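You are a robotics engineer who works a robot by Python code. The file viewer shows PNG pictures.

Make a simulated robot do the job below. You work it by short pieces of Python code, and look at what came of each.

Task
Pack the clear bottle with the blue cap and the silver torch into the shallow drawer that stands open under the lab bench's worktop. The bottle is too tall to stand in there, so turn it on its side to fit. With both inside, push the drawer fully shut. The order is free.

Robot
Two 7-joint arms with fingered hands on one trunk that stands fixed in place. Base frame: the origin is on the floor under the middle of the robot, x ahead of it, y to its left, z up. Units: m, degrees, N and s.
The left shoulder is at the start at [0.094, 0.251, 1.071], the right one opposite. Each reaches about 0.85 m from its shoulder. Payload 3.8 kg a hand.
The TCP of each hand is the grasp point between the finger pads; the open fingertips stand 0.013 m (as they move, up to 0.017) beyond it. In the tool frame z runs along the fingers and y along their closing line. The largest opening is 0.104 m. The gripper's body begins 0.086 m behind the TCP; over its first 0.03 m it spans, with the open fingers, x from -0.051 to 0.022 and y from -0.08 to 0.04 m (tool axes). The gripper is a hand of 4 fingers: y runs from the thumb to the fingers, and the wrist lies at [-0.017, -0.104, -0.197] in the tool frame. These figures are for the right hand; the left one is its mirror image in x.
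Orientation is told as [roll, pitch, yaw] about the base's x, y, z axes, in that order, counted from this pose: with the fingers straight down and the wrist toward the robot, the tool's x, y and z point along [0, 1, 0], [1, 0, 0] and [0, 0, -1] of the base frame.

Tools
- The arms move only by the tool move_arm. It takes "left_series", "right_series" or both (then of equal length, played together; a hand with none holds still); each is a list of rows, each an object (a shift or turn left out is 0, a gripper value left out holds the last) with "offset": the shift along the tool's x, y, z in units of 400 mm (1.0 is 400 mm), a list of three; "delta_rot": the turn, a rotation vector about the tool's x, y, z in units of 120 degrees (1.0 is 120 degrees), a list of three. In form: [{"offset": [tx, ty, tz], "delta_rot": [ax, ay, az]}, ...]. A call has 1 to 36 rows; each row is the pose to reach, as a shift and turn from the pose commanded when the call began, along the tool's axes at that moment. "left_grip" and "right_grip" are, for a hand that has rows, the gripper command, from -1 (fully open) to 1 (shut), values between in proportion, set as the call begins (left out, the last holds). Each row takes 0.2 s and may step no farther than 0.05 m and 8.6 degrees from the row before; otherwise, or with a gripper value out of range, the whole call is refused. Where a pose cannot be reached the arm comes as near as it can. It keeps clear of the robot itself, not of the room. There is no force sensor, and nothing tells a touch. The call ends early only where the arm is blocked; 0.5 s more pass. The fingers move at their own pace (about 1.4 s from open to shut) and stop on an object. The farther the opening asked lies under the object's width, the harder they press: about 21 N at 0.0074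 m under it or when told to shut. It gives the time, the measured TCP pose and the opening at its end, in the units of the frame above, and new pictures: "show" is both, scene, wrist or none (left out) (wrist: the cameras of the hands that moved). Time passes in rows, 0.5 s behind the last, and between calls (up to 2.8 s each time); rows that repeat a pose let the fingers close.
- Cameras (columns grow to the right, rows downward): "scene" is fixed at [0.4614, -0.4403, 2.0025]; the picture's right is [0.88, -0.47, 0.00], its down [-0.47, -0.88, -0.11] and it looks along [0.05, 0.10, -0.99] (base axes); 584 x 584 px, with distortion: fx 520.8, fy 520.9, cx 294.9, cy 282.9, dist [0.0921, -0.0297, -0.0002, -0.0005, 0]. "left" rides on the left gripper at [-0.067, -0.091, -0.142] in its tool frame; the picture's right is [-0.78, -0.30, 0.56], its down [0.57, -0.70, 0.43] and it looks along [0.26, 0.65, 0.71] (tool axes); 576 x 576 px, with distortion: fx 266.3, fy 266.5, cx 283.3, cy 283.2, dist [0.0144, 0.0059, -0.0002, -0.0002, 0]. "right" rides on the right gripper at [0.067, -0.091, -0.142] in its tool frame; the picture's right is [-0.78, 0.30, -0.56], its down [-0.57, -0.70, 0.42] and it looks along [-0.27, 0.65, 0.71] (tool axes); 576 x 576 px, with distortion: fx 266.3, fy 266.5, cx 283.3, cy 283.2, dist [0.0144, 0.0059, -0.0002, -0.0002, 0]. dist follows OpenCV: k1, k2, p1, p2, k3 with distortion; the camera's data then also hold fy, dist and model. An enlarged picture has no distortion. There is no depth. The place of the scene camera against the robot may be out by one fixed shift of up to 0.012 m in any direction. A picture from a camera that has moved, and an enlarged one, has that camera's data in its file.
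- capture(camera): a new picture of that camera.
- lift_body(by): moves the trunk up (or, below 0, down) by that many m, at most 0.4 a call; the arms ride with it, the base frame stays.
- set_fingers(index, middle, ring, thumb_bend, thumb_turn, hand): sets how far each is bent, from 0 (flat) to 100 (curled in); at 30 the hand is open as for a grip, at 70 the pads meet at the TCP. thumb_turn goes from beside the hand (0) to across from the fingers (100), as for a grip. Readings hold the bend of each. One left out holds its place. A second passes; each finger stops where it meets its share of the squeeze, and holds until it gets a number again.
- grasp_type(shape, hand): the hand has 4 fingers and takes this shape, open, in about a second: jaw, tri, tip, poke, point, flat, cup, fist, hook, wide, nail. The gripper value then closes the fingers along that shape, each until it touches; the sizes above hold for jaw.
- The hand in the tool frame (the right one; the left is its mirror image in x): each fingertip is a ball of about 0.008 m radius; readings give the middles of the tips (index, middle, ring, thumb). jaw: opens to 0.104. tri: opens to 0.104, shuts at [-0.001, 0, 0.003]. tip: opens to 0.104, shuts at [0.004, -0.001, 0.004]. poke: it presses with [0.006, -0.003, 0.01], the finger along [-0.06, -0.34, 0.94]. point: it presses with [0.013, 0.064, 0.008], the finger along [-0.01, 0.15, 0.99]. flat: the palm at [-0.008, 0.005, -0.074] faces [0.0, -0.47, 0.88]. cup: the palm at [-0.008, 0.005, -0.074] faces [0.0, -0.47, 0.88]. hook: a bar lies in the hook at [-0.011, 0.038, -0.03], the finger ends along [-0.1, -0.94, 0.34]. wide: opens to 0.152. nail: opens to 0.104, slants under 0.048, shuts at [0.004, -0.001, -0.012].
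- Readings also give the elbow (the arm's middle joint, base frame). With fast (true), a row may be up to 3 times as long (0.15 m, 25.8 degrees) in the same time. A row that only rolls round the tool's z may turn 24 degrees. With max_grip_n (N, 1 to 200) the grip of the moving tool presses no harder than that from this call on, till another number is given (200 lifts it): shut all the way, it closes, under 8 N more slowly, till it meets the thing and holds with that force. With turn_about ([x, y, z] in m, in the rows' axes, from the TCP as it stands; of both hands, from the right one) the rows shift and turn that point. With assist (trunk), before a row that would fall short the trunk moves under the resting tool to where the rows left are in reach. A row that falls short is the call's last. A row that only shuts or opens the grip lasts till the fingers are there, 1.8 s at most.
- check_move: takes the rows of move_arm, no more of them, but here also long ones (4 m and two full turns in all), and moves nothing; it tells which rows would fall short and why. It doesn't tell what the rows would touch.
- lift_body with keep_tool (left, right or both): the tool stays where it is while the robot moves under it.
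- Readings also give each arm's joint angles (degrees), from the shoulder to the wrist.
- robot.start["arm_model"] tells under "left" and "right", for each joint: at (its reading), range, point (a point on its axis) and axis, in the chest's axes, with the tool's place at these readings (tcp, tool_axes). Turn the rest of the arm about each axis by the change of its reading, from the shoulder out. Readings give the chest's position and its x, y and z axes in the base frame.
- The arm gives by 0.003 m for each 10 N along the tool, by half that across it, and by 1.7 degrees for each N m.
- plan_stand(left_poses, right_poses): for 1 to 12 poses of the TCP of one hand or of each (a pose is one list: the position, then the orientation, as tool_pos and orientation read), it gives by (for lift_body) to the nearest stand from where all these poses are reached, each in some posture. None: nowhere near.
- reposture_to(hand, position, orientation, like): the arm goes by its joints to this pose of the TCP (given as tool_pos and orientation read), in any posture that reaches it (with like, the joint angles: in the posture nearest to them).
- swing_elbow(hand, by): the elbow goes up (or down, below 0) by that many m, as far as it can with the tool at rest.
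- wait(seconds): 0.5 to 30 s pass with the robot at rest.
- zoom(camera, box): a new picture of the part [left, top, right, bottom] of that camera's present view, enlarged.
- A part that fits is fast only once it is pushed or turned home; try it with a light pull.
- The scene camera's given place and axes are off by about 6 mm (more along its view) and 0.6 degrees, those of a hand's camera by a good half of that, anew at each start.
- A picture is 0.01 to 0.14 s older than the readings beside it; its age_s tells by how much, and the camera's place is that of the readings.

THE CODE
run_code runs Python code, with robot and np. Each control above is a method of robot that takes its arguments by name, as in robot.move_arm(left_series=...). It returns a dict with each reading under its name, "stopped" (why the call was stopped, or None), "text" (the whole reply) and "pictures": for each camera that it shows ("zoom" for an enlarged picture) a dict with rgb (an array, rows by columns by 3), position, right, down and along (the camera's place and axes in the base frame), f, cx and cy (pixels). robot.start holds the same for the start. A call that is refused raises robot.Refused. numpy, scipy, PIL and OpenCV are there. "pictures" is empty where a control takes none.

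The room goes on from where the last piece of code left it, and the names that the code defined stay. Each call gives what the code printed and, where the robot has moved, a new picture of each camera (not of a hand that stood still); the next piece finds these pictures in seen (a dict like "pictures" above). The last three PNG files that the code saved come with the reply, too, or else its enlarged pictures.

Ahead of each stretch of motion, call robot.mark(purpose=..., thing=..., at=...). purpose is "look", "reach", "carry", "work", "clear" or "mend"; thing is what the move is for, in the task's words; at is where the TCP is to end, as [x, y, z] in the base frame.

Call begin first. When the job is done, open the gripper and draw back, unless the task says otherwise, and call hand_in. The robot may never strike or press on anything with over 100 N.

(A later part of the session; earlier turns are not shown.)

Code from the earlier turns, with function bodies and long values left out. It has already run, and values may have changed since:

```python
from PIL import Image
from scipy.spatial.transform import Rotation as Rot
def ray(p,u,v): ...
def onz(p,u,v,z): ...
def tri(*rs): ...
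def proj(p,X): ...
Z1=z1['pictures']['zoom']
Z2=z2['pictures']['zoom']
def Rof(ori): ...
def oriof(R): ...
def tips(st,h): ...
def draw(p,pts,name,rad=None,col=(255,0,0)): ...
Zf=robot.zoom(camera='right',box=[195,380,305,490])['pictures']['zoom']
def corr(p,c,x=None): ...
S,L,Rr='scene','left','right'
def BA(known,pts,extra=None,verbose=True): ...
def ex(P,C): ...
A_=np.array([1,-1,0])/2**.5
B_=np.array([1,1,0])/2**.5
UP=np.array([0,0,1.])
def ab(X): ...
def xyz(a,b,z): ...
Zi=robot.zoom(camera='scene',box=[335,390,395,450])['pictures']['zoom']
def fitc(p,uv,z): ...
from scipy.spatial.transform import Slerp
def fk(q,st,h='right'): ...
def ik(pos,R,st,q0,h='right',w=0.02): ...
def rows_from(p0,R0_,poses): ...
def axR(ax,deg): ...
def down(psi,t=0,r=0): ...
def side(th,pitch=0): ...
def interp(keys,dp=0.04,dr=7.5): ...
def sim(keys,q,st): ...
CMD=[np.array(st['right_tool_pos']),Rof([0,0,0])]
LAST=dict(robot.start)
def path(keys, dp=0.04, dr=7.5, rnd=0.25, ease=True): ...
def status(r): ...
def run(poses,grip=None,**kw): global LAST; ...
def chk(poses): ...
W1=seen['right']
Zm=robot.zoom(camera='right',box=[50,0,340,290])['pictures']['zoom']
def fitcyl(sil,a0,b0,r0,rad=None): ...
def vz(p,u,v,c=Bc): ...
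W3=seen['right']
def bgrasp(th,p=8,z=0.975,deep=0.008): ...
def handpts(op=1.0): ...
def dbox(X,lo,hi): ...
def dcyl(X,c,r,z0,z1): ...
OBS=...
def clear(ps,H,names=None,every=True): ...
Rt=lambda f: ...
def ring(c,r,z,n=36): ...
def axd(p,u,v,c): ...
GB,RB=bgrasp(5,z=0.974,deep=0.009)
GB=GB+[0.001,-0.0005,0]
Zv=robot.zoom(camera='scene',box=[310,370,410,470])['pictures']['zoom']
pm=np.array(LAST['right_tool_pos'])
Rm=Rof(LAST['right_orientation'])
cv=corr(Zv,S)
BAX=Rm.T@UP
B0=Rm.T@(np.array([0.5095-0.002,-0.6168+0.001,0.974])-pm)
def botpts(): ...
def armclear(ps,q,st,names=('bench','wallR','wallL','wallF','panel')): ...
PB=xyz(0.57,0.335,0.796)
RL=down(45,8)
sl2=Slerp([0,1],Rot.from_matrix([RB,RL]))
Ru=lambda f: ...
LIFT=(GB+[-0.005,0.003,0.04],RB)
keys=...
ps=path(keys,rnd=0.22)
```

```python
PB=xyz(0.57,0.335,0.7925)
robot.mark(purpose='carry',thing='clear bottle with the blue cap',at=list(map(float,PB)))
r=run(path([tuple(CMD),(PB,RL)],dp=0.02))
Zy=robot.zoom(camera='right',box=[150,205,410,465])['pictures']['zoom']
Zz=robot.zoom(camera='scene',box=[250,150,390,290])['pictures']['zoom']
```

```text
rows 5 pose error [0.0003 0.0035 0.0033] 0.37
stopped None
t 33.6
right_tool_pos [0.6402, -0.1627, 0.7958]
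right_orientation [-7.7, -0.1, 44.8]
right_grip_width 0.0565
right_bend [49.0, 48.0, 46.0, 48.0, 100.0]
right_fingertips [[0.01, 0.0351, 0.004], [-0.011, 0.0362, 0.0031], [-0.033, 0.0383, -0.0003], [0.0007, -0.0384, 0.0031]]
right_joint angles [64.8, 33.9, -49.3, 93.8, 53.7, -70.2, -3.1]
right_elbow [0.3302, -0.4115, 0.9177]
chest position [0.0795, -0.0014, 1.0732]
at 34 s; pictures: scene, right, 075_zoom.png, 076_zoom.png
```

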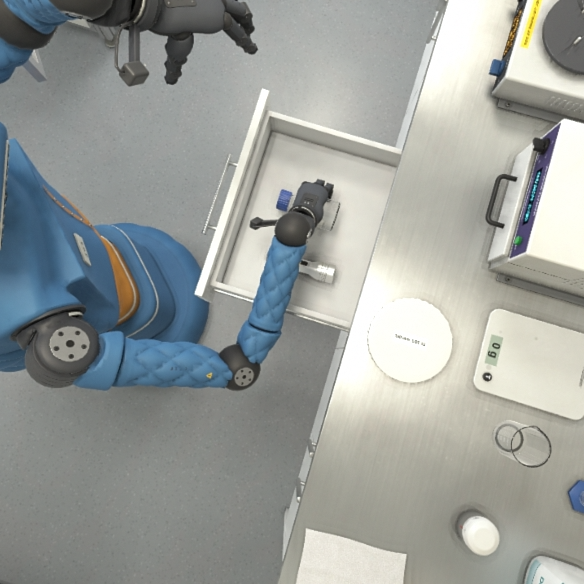

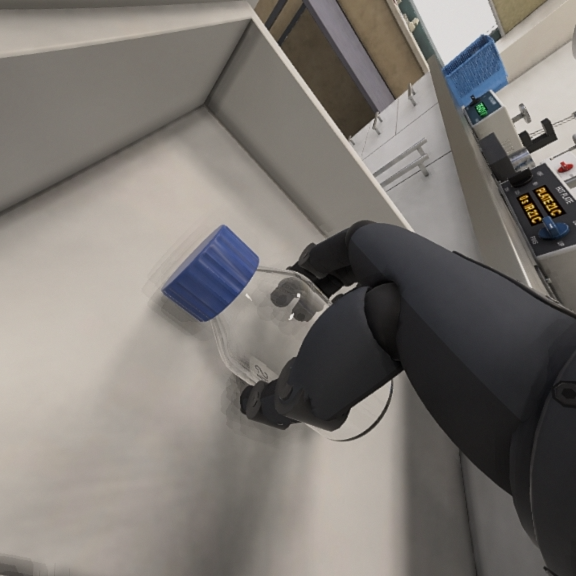

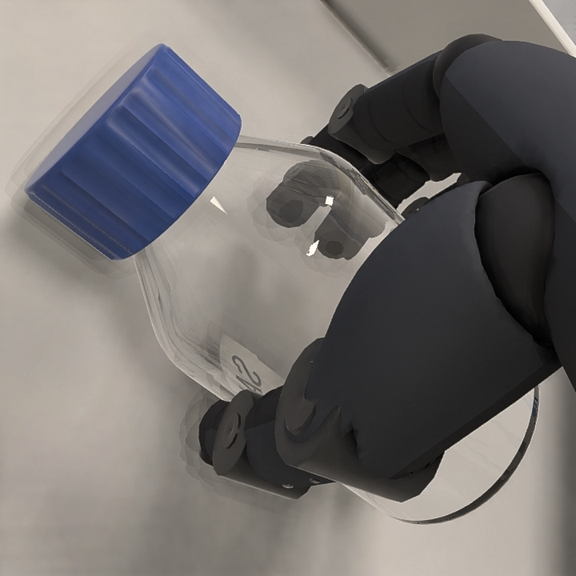

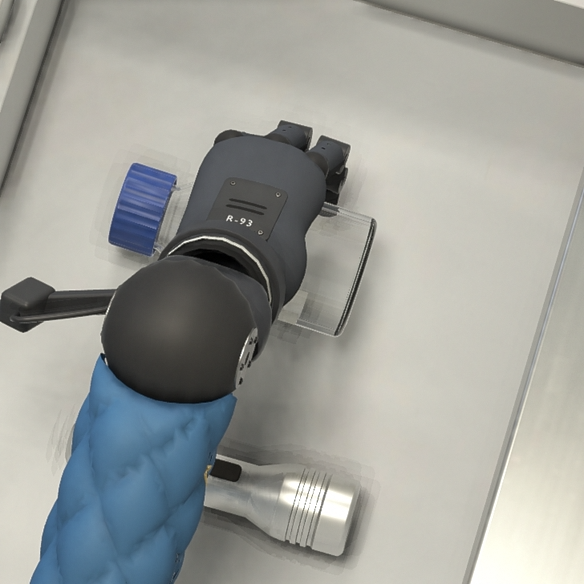

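```python
W6=seen['right']
pm=np.array(LAST['right_tool_pos']);Rm=Rof(LAST['right_orientation'])
cy=corr(Zy,Rr);cz=corr(Zz,S)
print('floor corner',ab(tri(ray(corr(W6,Rr),207,103),ray(corr(W3,Rr),237,124),ray(corr(Z2,S),232,126),ray(corr(Zm,Rr),364,141))[0]))
sil=[(cz,340,207,0),(cz,372,217,0),(cz,290,325,0),(cz,335,336,0),(cy,370,192,0),(cy,400,220,0),(cy,185,373,0),(cy,375,504,0),(cz,135,163,1),(cz,172,173,1),(cz,115,244,1),(cz,150,254,1),(cy,168,45,1),(cy,238,111,1),(cy,26,196,1),(cy,110,257,1)]
a,b,rr,fun=fitcyl(sil,xyz(0.49,0.337,0.806),xyz(0.635,0.337,0.806),[0.0345,0.0235]);print(ab(a),ab(b),rr,np.round(fun,1))
w1=corr(W1,Rr);c1=corr(Z1,S)
for nm,rs in dict(bar2=[ray(c1,37,538),ray(w1,44,434),ray(corr(Zf,Rr),406,526)],bar1=[ray(c1,89,354),ray(w1,140,341)]).items():
    t=tri(*rs);print(nm,ab(t[0]),t[1])
Z7=robot.zoom(camera='scene',box=[380,0,480,160])['pictures']['zoom']
Z8=robot.zoom(camera='scene',box=[300,290,380,370])['pictures']['zoom']
Z9=robot.zoom(camera='left',box=[250,200,420,370])['pictures']['zoom']
```

```text
floor corner [0.4202 0.503  0.768 ]
[0.49   0.3385 0.8024] [0.635  0.3363 0.7971] [0.0349 0.0238] [ 0.   0.2  1.7 -0.2 -0.7 -0.1  0.2 -1.1 -0.7  0.4 -0.2 -0.9  0.2  0.7
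  0.6 -0. ]
bar2 [ 0.7278 -0.2825  0.8398] [0.0022, 0.0014, 0.0027]
bar1 [ 0.7275 -0.1898  0.8429] [0.0001, 0.0001]
at 34 s; pictures: 078_zoom.png, 079_zoom.png, 080_zoom.png
```

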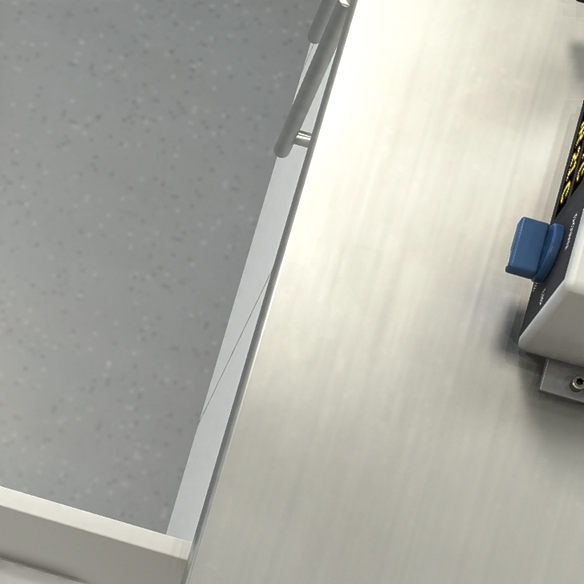

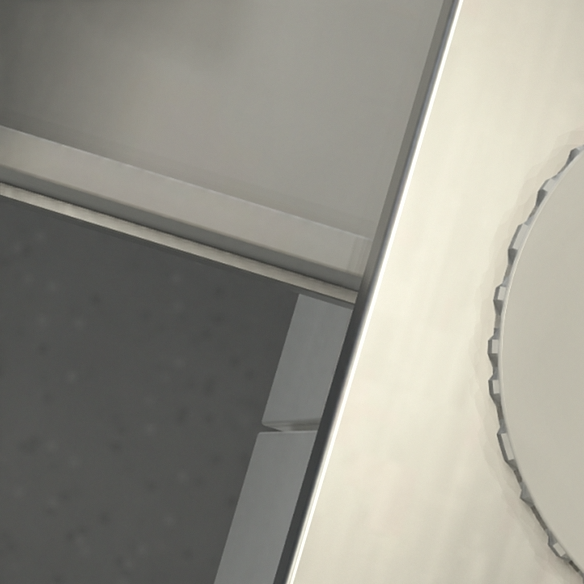

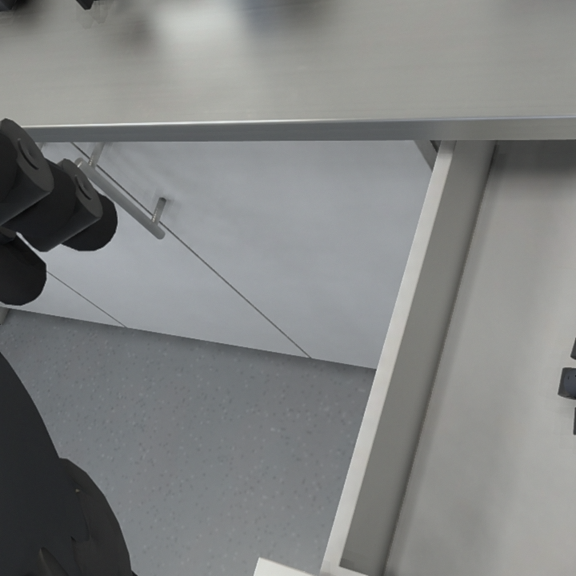

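```python
c7=corr(Z7,S);c9=corr(Z9,L)
t=tri(ray(c7,282,151),ray(c9,161,234));print('bar end',ab(t[0]),t[1])
t2=tri(ray(c7,291,136),ray(c9,155,220));print('post at bar',ab(t2[0]),t2[1])
print('post base',ab(onz(c9,164,202,t2[0][2])))
def pushR(psi,t): return axR(B_,-t)@Rof([0,0,psi])
print(pushR(45,30)[:,2],down(45,30)[:,2])
def armsum(ps,q,st,shift):
    worst=(9,);me=0
    for p,R in ps:
        q,e,er=ik(p,R,st,q);J=fk(q,st)[2];me=max(me,e)
        X=np.array([J[1]+(J[3]-J[1])*f for f in np.linspace(0.3,1,8)]+[J[3]+(J[5]-J[3])*f for f in np.linspace(0,1,10)])
        Xs=X-shift(p)*A_
        d={n:float(OBS[n](X if n=='bench' else Xs).min())-0.05 for n in('bench','wallR','wallF','panel')};n=min(d,key=d.get)
        if d[n]<worst[0]:worst=(round(d[n],3),n,np.round(ab(p),2),np.round(J[3],2))
    print('   q',np.round(q),'elbow',np.round(J[3],2),'err',round(me,1),worst);return q
for psi,t,b in((45,25,0.31),(45,15,0.33),(20,20,0.32),(0,15,0.32),(70,25,0.33)):
    R=pushR(psi,t);print(psi,t,b)
    k1=[tuple(CMD),(PB+[0,0,0.14],RL),(xyz(0.29,b,0.93),R),(xyz(0.29,b,0.79),R)]
    p1=path(k1,rnd=0.2);p2=path([k1[-1],(xyz(0.69,b,0.79),R)])
    q=armsum(p1,np.array(LAST['right_joint angles']),LAST,lambda p:0);q=armsum(p2,q,LAST,lambda p:max(0,p@A_-0.315))
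    chk(k1[1:]+[(xyz(0.69,b,0.79),R)])
```

```text
bar end [0.7321 0.897  0.6713] [0.0015, 0.0015]
post at bar [0.7329 0.8849 0.7065] [0.0029, 0.0029]
post base [0.7567 0.8779 0.7065]
[ 0.3536 -0.3536 -0.866 ] [ 0.3536 -0.3536 -0.866 ]
45 25 0.31
   q [  72.   13.  -86.  127.   20. -103.   45.] elbow [ 0.37 -0.3   0.91] err 0.0 (0.003, 'panel', array([0.29, 0.31, 0.79]), array([ 0.37, -0.3 ,  0.91]))
   q [ 81.  44. -75.  84.  55. -49.  -8.] elbow [ 0.33 -0.45  0.99] err 0.0 (0.011, 'panel', array([0.31, 0.31, 0.79]), array([ 0.37, -0.31,  0.92]))
every row is in reach
right fingertips at the last pose, as now bent (base frame): [[0.726, -0.236, 0.784], [0.74, -0.249, 0.793], [0.754, -0.261, 0.806], [0.68, -0.294, 0.789]]
45 15 0.33
   q [ 68.  15. -78. 124.  25. -95.  42.] elbow [ 0.36 -0.31  0.9 ] err 0.0 (-0.002, 'panel', array([0.29, 0.33, 0.79]), array([ 0.36, -0.31,  0.9 ]))
   q [ 77.  37. -63.  72.  66. -55. -20.] elbow [ 0.35 -0.42  0.97] err 0.0 (0.005, 'panel', array([0.31, 0.33, 0.79]), array([ 0.36, -0.32,  0.9 ]))
every row is in reach
right fingertips at the last pose, as now bent (base frame): [[0.739, -0.221, 0.786], [0.754, -0.235, 0.791], [0.77, -0.248, 0.801], [0.694, -0.28, 0.789]]
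20 20 0.32
   q [  87.    7. -100.  123.   27. -108.   85.] elbow [ 0.41 -0.26  0.99] err 0.0 (0.053, 'panel', array([0.29, 0.32, 0.79]), array([ 0.41, -0.26,  0.99]))
   q [  97.   43. -102.   87.   42.  -45.   43.] elbow [ 0.35 -0.45  1.04] err 0.0 (0.055, 'panel', array([0.31, 0.32, 0.79]), array([ 0.41, -0.28,  0.99]))
every row is in reach
right fingertips at the last pose, as now bent (base frame): [[0.744, -0.239, 0.79], [0.751, -0.257, 0.797], [0.758, -0.275, 0.808], [0.679, -0.274, 0.784]]
0 15 0.32
   q [  97.    0. -107.  119.   41. -110.  115.] elbow [ 0.42 -0.22  1.04] err 0.0 (0.066, 'wallR', array([0.57, 0.33, 0.81]), array([ 0.33, -0.41,  0.93]))
   q [ 105.   38. -115.   87.   40.  -51.   73.] elbow [ 0.37 -0.43  1.08] err 0.0 (0.086, 'panel', array([0.31, 0.32, 0.79]), array([ 0.42, -0.24,  1.04]))
every row is in reach
right fingertips at the last pose, as now bent (base frame): [[0.749, -0.25, 0.793], [0.749, -0.27, 0.797], [0.75, -0.291, 0.805], [0.677, -0.261, 0.782]]
70 25 0.33
   q [ 72.  14. -78. 120.  36. -91.  17.] elbow [ 0.38 -0.3   0.92] err 0.0 (0.015, 'panel', array([0.29, 0.33, 0.79]), array([ 0.38, -0.3 ,  0.92]))
   q [ 80.  34. -64.  67.  72. -61. -51.] elbow [ 0.36 -0.41  0.98] err 0.0 (0.021, 'panel', array([0.31, 0.33, 0.79]), array([ 0.38, -0.32,  0.92]))
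every row is in reach
right fingertips at the last pose, as now bent (base frame): [[0.726, -0.219, 0.778], [0.745, -0.224, 0.786], [0.764, -0.227, 0.798], [0.707, -0.288, 0.796]]
at 34 s; pictures: scene
```

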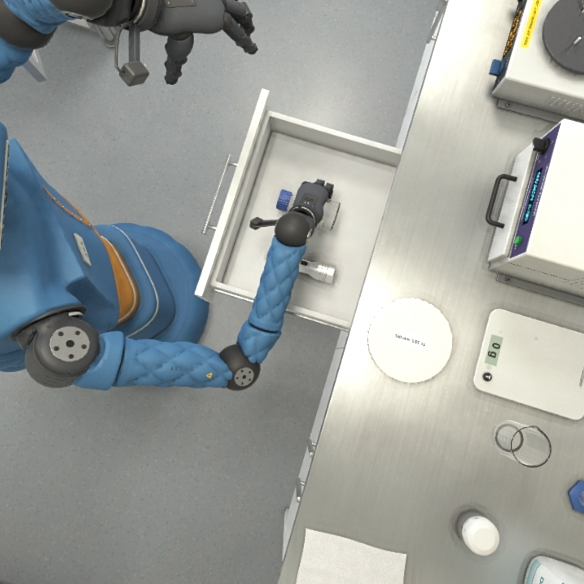

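```python
UPB=PB+[0,0,0.105]-0.008*A_
robot.mark(purpose='clear',thing='clear bottle with the blue cap',at=list(map(float,UPB)))
r=run([tuple(CMD)],grip=-0.85)
r=run(path([tuple(CMD),(UPB,RL)],dp=0.035))
RH=pushR(0,18);PH=xyz(0.28,0.305,0.773)
sl3=Slerp([0,1],Rot.from_matrix([RL,RH]));Rv=lambda f:sl3(f).as_matrix()
keys=[tuple(CMD),(xyz(0.50,0.33,0.935),Rv(0.15)),(xyz(0.30,0.31,0.935),Rv(0.9)),(xyz(0.275,0.305,0.86),RH),(PH,RH)]
ps=path(keys,rnd=0.18)
OBS['handle']=lambda X:dbox(X,[0.341,0.2,0.795],[0.39,0.41,0.81])
clear(ps,handpts(0.0),['bench','wallR','wallF','panel','handle'])
q=armsum(ps,np.array(LAST['right_joint angles']),LAST,lambda p:0)
chk(ps+[(xyz(0.69,0.305,0.773),RH)])
```

```text
rows 1 pose error [-0.0002  0.0037  0.0034] 0.37
stopped None
t 35.4
right_tool_pos [0.6397, -0.1625, 0.7959]
right_orientation [-7.7, -0.1, 44.8]
right_grip_width 0.094
right_bend [33.0, 33.0, 33.0, 35.0, 98.0]
right_fingertips [[0.0122, 0.055, 0.004], [-0.0103, 0.0568, 0.0041], [-0.0339, 0.0564, 0.0017], [0.0003, -0.0569, 0.0026]]
right_joint angles [64.7, 33.9, -49.3, 93.9, 53.6, -70.2, -3.1]
right_elbow [0.3302, -0.4115, 0.9177]
chest position [0.0792, -0.0012, 1.0732]
rows 5 pose error [-0.0002  0.0017  0.0022] 0.37
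stopped None
t 37.4
right_tool_pos [0.6341, -0.1588, 0.8997]
right_orientation [-7.7, -0.1, 44.8]
right_grip_width 0.0939
right_bend [33.0, 33.0, 33.0, 35.0, 98.0]
right_fingertips [[0.0125, 0.0538, 0.0042], [-0.0103, 0.0568, 0.0041], [-0.0339, 0.0564, 0.0017], [0.0003, -0.0569, 0.0026]]
right_joint angles [75.2, 33.4, -46.8, 97.1, 59.8, -81.8, 0.6]
right_elbow [0.3554, -0.4079, 0.9677]
chest position [0.0785, -0.0012, 1.0745]
[ 0.6222 -0.1503  0.9069] [-8. -0. 43.] wallF 0.116 wrist-sh 0.45
[ 0.5973 -0.1292  0.9238] [-9. -1. 40.] panel 0.097 wrist-sh 0.42
[ 0.5701 -0.1065  0.933 ] [-10.  -3.  35.] panel 0.073 wrist-sh 0.39
[ 0.5417 -0.0832  0.9349] [-11.  -4.  29.] panel 0.05 wrist-sh 0.36
[ 0.5133 -0.06    0.935 ] [-12.  -6.  23.] panel 0.041 wrist-sh 0.34
[ 0.4848 -0.0367  0.9349] [-12.  -8.  17.] panel 0.046 wrist-sh 0.33
[ 0.4564 -0.0135  0.9331] [-13. -10.  11.] panel 0.054 wrist-sh 0.33
[0.4311 0.0065 0.9172] [-13. -11.   6.] panel 0.056 wrist-sh 0.33
[0.4182 0.0158 0.8844] [-13. -12.   3.] panel 0.053 wrist-sh 0.34
[0.4126 0.0193 0.8483] [-13. -13.   2.] handle 0.04 wrist-sh 0.35
[0.4122 0.0191 0.8115] [-13. -13.   1.] handle 0.014 wrist-sh 0.35
[0.4131 0.0182 0.7858] [-13. -13.   1.] handle 0.01 wrist-sh 0.36
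[0.4137 0.0177 0.773 ] [-13. -13.   1.] handle 0.009 wrist-sh 0.37
   q [  98.   -4. -114.  120.   42. -111.  122.] elbow [ 0.41 -0.2   1.04] err 0.0 (0.077, 'wallR', array([0.41, 0.32, 0.93]), array([ 0.38, -0.34,  0.96]))
every row is in reach
right fingertips at the last pose, as now bent (base frame): [[0.757, -0.258, 0.781], [0.758, -0.28, 0.786], [0.757, -0.302, 0.794], [0.648, -0.272, 0.761]]
at 37 s; pictures: scene, right
```

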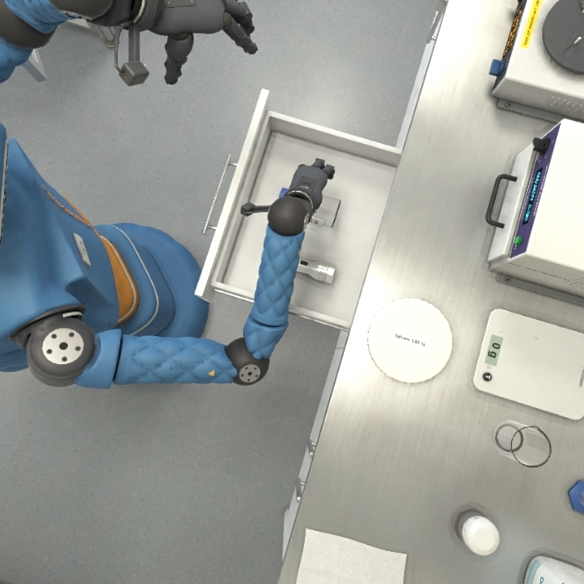

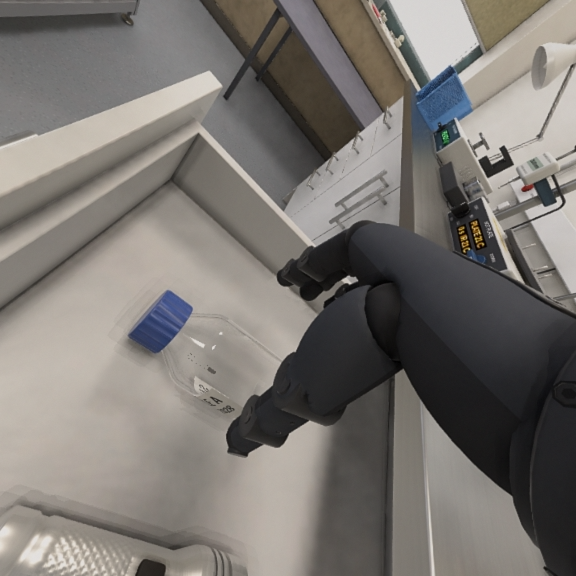

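```python
PH=xyz(0.277,0.305,0.773);keys[-1]=(PH,RH)
ps=path(keys,rnd=0.18)
robot.mark(purpose='reach',thing='drawer',at=list(map(float,PH)))
r=run(ps,grip=0.95)
ZA=robot.zoom(camera='scene',box=[250,170,370,290])['pictures']['zoom']
ZB=robot.zoom(camera='scene',box=[140,120,280,260])['pictures']['zoom']
```

```text
rows 13 pose error [-0.      0.0027  0.002 ] 0.18
stopped None
t 40.5
right_tool_pos [0.4115, 0.0225, 0.775]
right_orientation [-12.9, -12.5, 1.3]
right_grip_width 0.0441
right_bend [33.0, 66.0, 65.0, 55.0, 100.0]
right_fingertips [[0.0125, 0.0538, 0.0042], [-0.0115, 0.0118, 0.0042], [-0.031, 0.015, 0.0007], [-0.0003, -0.0267, 0.0029]]
right_joint angles [93.2, -3.5, -109.6, 119.3, 37.8, -115.6, 117.3]
right_elbow [0.4091, -0.2055, 1.0147]
chest position [0.0782, -0.0004, 1.075]
at 42 s; pictures: scene, right, 092_zoom.png, 093_zoom.png
```

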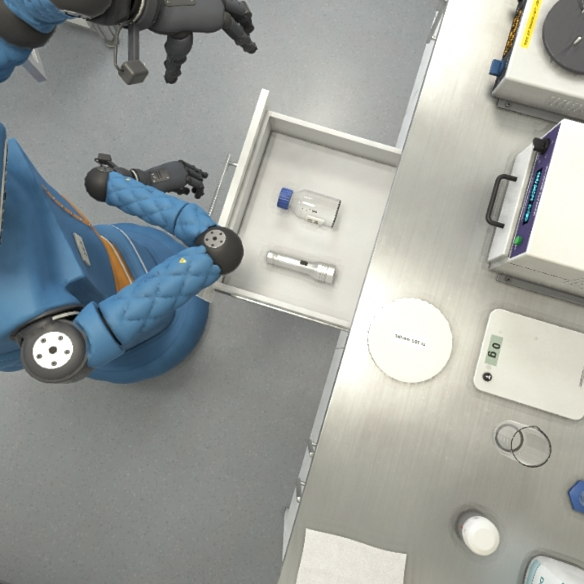

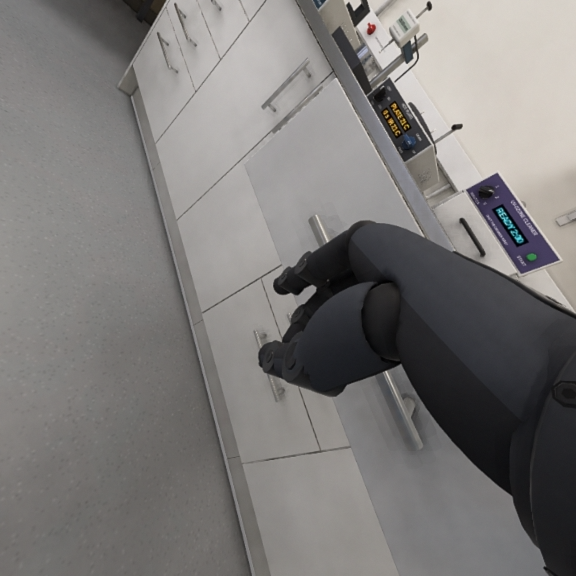

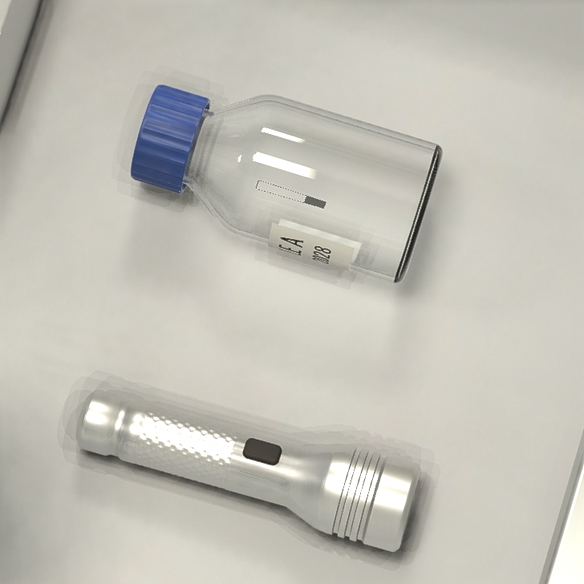

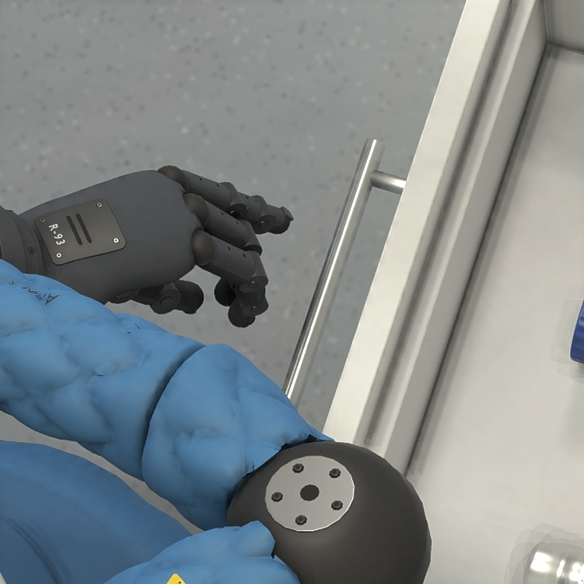

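```python
PE=xyz(0.645,0.305,0.773)
ps=path([tuple(CMD),(xyz(0.31,0.305,0.773),RH)],dp=0.013,ease=False)+path([(xyz(0.31,0.305,0.773),RH),(PE,RH)],dp=0.026)
print(len(ps))
robot.mark(purpose='work',thing='drawer',at=list(map(float,xyz(0.67,0.305,0.773))))
r=run(ps)
print(ab(r['right_tool_pos']))
ZC=robot.zoom(camera='scene',box=[300,130,440,340])['pictures']['zoom']
ZD=robot.zoom(camera='left',box=[330,170,576,416])['pictures']['zoom']
```

```text
18
rows 18 pose error [0.0001 0.0022 0.0017] 0.18
stopped None
t 47.6
right_tool_pos [0.6719, -0.2382, 0.7747]
right_orientation [-12.8, -12.5, 1.4]
right_grip_width 0.0039
right_bend [69.0, 70.0, 70.0, 68.0, 100.0]
right_fingertips [[0.0084, 0.0089, 0.0035], [-0.0109, 0.009, 0.0028], [-0.0305, 0.0086, -0.0001], [-0.0002, -0.0105, 0.0028]]
right_joint angles [106.4, 38.3, -119.1, 99.2, 31.2, -60.3, 85.1]
right_elbow [0.3636, -0.4324, 1.0802]
chest position [0.0792, -0.0028, 1.073]
[0.6435 0.3067 0.7747]
at 48 s; pictures: scene, right, 096_zoom.png, 097_zoom.png
```

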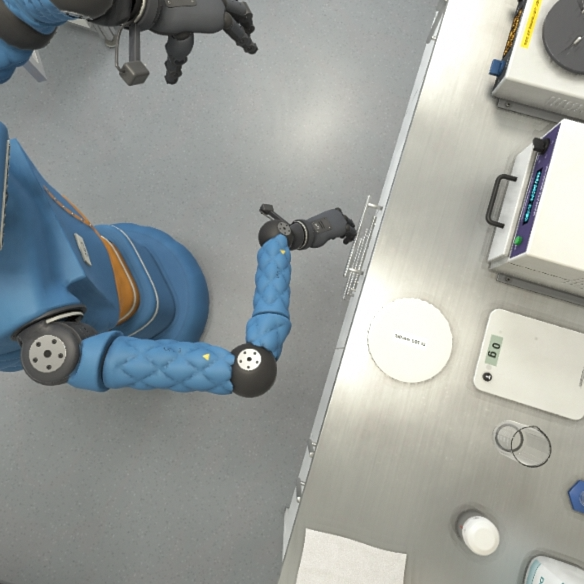

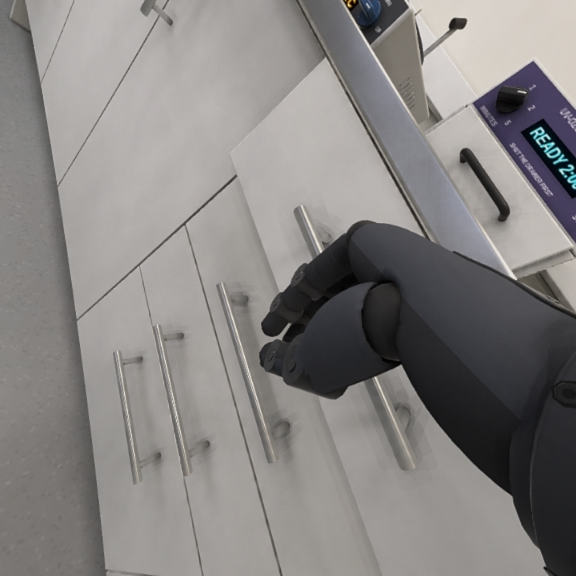

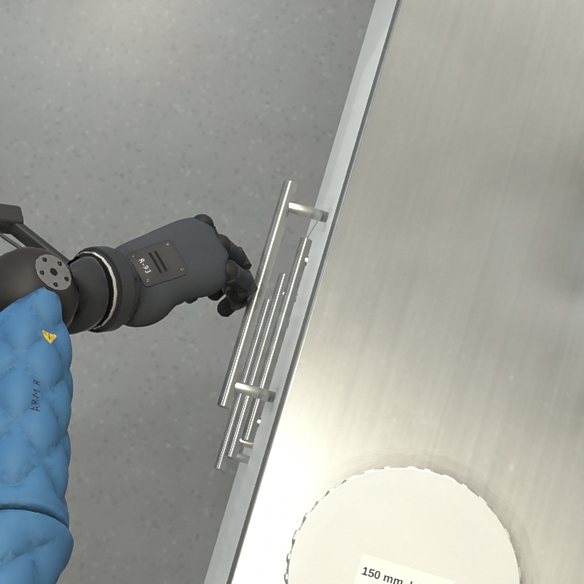

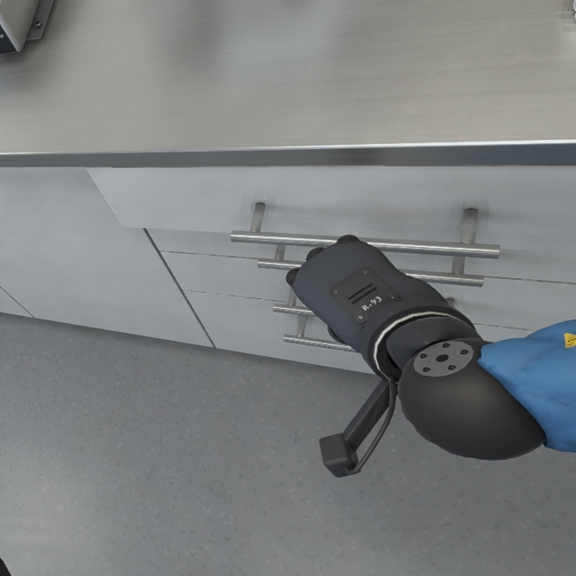

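```python
W7=seen['right'];w7=corr(W7,Rr);cC=corr(ZC,S);cD=corr(ZD,L)
for nm,rs in dict(hL=[ray(cC,290,181),ray(cD,231,237),ray(w7,299,208)],hR=[ray(cC,222,406),ray(cD,499,252),ray(w7,408,468)],
  h2L=[ray(cD,258,264),ray(w7,221,284),ray(cC,305,238)],h2R=[ray(cD,484,281),ray(w7,272,461)],corner=[ray(cD,123,227),ray(w7,230,152)],
  gap2=[ray(cD,160,251),ray(w7,186,224)],gap3=[ray(cD,183,290),ray(w7,140,264)],post=[ray(cD,260,205),ray(cC,325,217)],postR=[ray(cD,471,212),ray(w7,403,412),ray(cC,271,396)]).items():
    t=tri(*rs);print(nm,ab(t[0]),t[1])
print(ab(np.array(LAST['right_tool_pos'])),[ab(x) for x in tips(LAST,'right')])
```

```text
hL [0.6912 0.4052 0.8052] [0.0015, 0.0019, 0.0006]
hR [0.6916 0.2051 0.8037] [0.0008, 0.0023, 0.002]
h2L [0.7276 0.4039 0.662 ] [0.0023, 0.0011, 0.0014]
h2R [0.7338 0.2033 0.6524] [0.003, 0.003]
corner [0.7269 0.544  0.7394] [0.0007, 0.0007]
gap2 [0.762  0.5412 0.597 ] [0.0013, 0.0013]
gap3 [0.7553 0.5364 0.4683] [0.0024, 0.0024]
post [0.7286 0.3839 0.8058] [0.001, 0.001]
postR [0.7282 0.2254 0.8039] [0.0029, 0.003, 0.0008]
[0.6435 0.3067 0.7747] [array([0.6449, 0.3189, 0.7715]), array([0.6578, 0.3053, 0.7763]), array([0.6698, 0.2912, 0.7833]), array([0.6375, 0.2991, 0.7698])]
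at 48 s; pictures: none, as the robot has not moved
```

```python
PE2=xyz(0.679,0.305,0.773)
robot.mark(purpose='work',thing='drawer',at=list(map(float,PE2)))
r=run(path([tuple(CMD),(PE2,RH)],dp=0.01))
print(ab(r['right_tool_pos']),[ab(x) for x in tips(LAST,'right')])
ZC=robot.zoom(camera='scene',box=[300,130,440,340])['pictures']['zoom']
ZD=robot.zoom(camera='left',box=[330,170,576,416])['pictures']['zoom']
ZE=robot.zoom(camera='right',box=[170,20,370,220])['pictures']['zoom']
```

```text
rows 5 pose error [-0.0017  0.0014  0.0018] 0.18
stopped None
t 49.0
right_tool_pos [0.6941, -0.2631, 0.7748]
right_orientation [-12.8, -12.5, 1.4]
right_grip_width 0.0039
right_bend [69.0, 70.0, 69.0, 68.0, 100.0]
right_fingertips [[0.0084, 0.0089, 0.0035], [-0.0109, 0.009, 0.0028], [-0.0303, 0.0087, 0.0015], [-0.0002, -0.0105, 0.0028]]
right_joint angles [105.9, 39.1, -118.8, 93.6, 32.5, -55.1, 81.2]
right_elbow [0.3616, -0.4337, 1.0759]
chest position [0.0792, -0.0029, 1.0731]
[0.6768 0.3048 0.7748] [array([0.6783, 0.317 , 0.7716]), array([0.6911, 0.3034, 0.7764]), array([0.7036, 0.2895, 0.7818]), array([0.6708, 0.2972, 0.7699])]
at 49 s; pictures: scene, right, 100_zoom.png, 101_zoom.png, 102_zoom.png
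```

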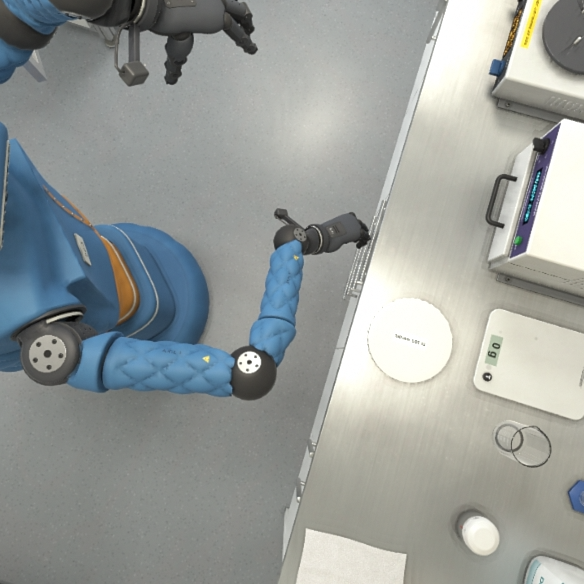

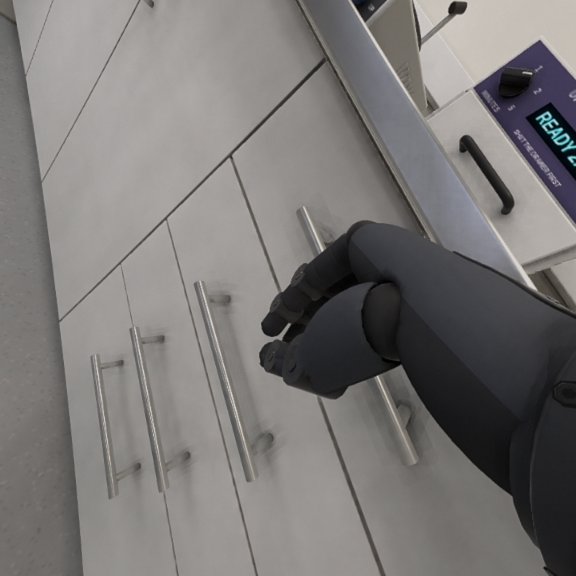

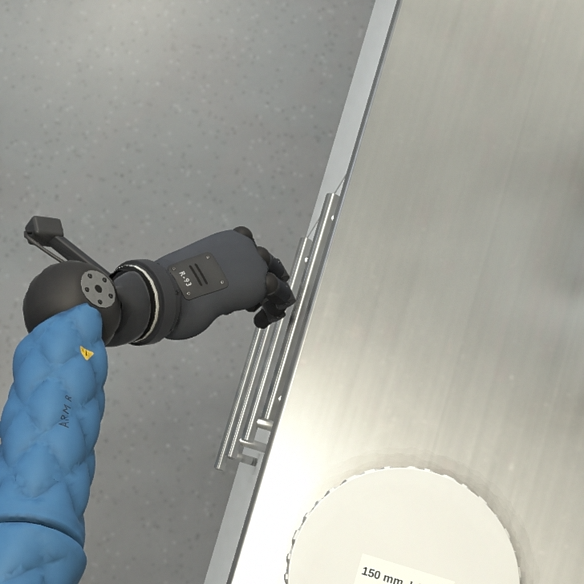

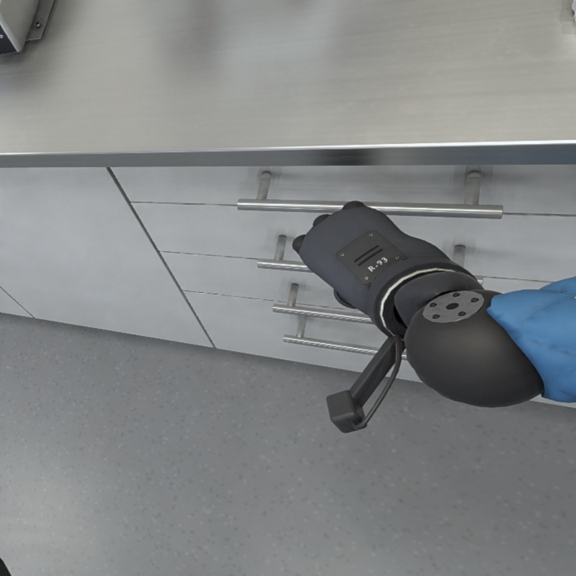

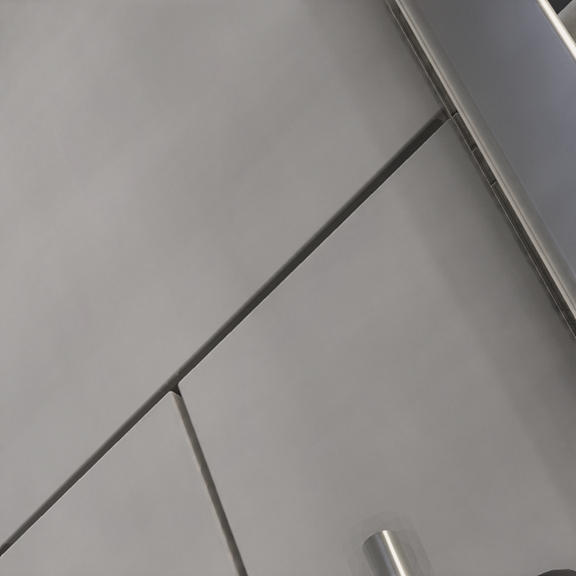

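```python
W8=seen['right'];w8=corr(W8,Rr);cC=corr(ZC,S);cD=corr(ZD,L);cE=corr(ZE,Rr)
for nm,rs in dict(hL=[ray(cC,331,194),ray(cD,238,204),ray(w8,302,208)],hR=[ray(cC,267,419),ray(cD,502,212),ray(w8,411,463)],
  h2L=[ray(cD,258,264),ray(w8,198,283),ray(cC,305,238)],h2R=[ray(cC,245,440),ray(w8,252,480)],corner=[ray(cD,131,202),ray(cE,180,384)],corner_below=[ray(cD,131,203),ray(cE,172,391)]).items():
    t=tri(*rs);print(nm,ab(t[0]),t[1])
ZF=robot.zoom(camera='left',box=[360,230,430,300])['pictures']['zoom']
ZG=robot.zoom(camera='right',box=[200,125,270,195])['pictures']['zoom']
```

```text
hL [0.7284 0.4052 0.8047] [0.0007, 0.0018, 0.0012]
hR [0.73   0.2052 0.8026] [0.001, 0.0021, 0.0013]
h2L [0.7283 0.4046 0.6584] [0.0021, 0.0009, 0.0014]
h2R [0.7288 0.2061 0.6568] [0.0012, 0.0012]
corner [0.7648 0.5435 0.7364] [0.0005, 0.0005]
corner_below [0.7666 0.5456 0.7304] [0.0006, 0.0006]
at 49 s; pictures: 104_zoom.png, 105_zoom.png
```

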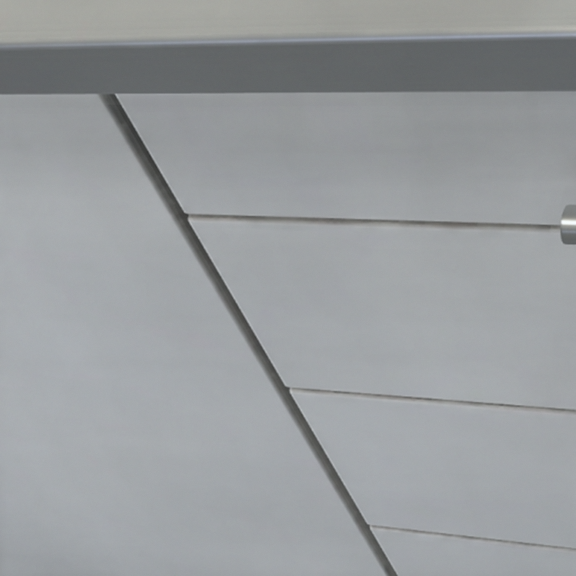

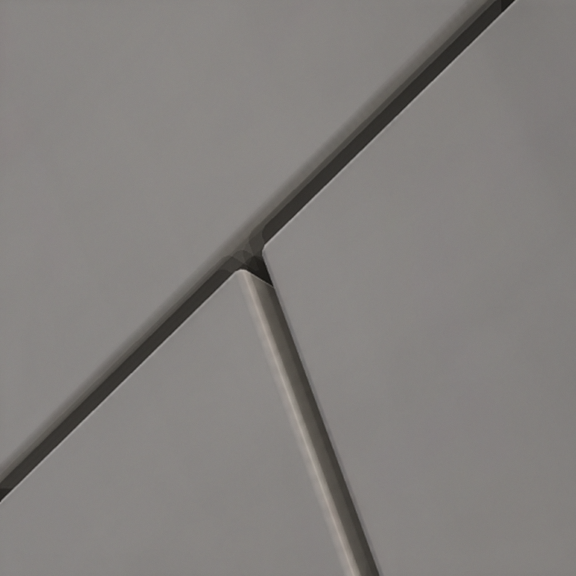

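```python
PR=xyz(0.555,0.28,0.83)
robot.mark(purpose='clear',thing='drawer',at=list(map(float,PR)))
r=run(path([tuple(CMD),(xyz(0.62,0.30,0.785),RH),(PR,RH)],dp=0.04,rnd=0.15),grip=-1)
ZH=robot.zoom(camera='left',box=[330,170,576,416])['pictures']['zoom']
a=robot.start['pictures']['scene']['rgb'].astype(float);b=robot.capture(camera='scene')['pictures']['scene']['rgb'].astype(float)
Image.fromarray(np.clip(np.abs(a-b)*3,0,255).astype(np.uint8)).save('d.png');Image.fromarray(ZH['rgb']).save('e.png')
```

```text
rows 5 pose error [-0.0006  0.0014  0.0018] 0.21
stopped None
t 50.4
right_tool_pos [0.5898, -0.1931, 0.8318]
right_orientation [-12.8, -12.5, 1.3]
right_grip_width 0.096
right_bend [32.0, 30.0, 31.0, 35.0, 98.0]
right_fingertips [[0.0118, 0.0565, 0.0044], [-0.0109, 0.06, 0.0044], [-0.0342, 0.0572, 0.0002], [-0.0004, -0.0604, 0.0011]]
right_joint angles [112.1, 39.5, -116.0, 119.8, 34.8, -77.8, 90.6]
right_elbow [0.3573, -0.4387, 1.1052]
chest position [0.0792, -0.0012, 1.0751]
at 52 s; pictures: scene, right, d.png, e.png
```

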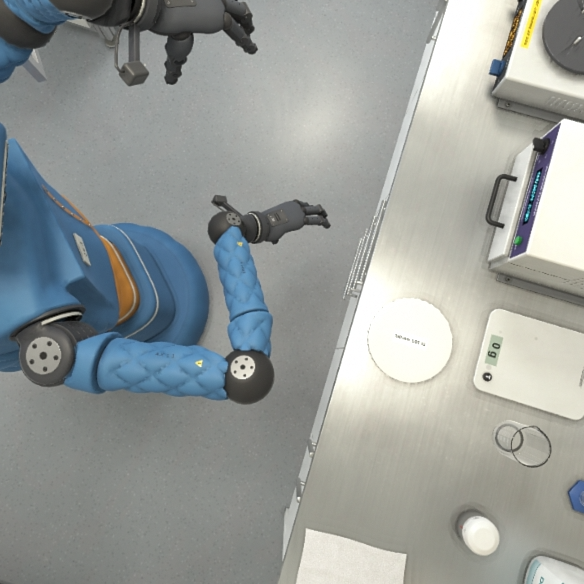

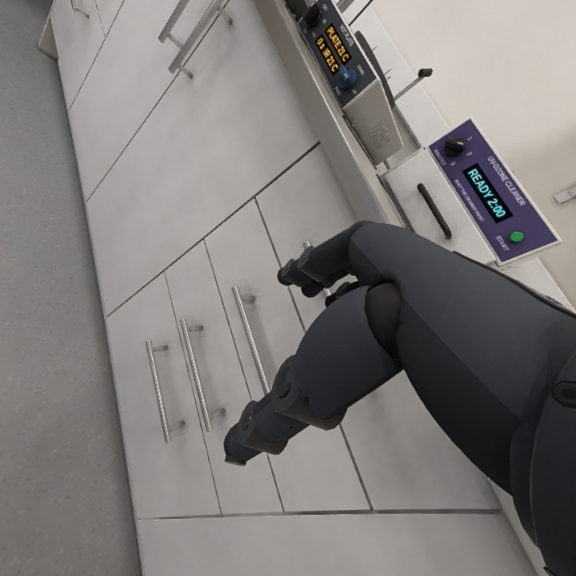

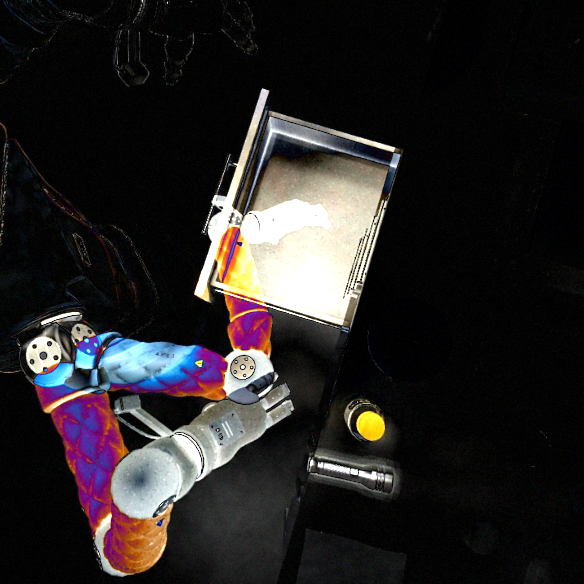

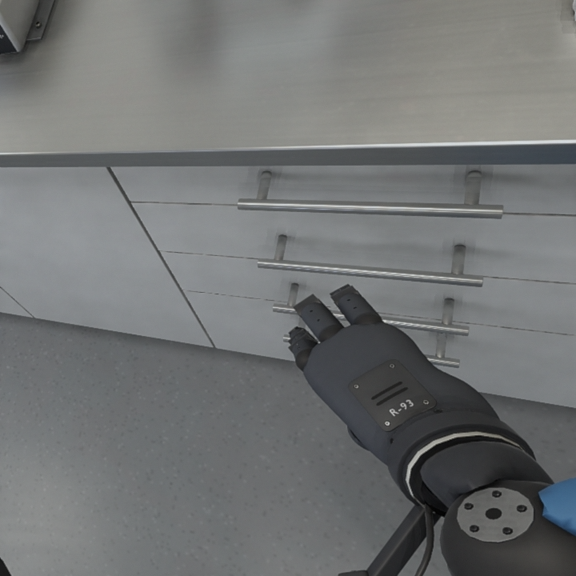

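Request:
hand_in()

```text
Handed in.
```

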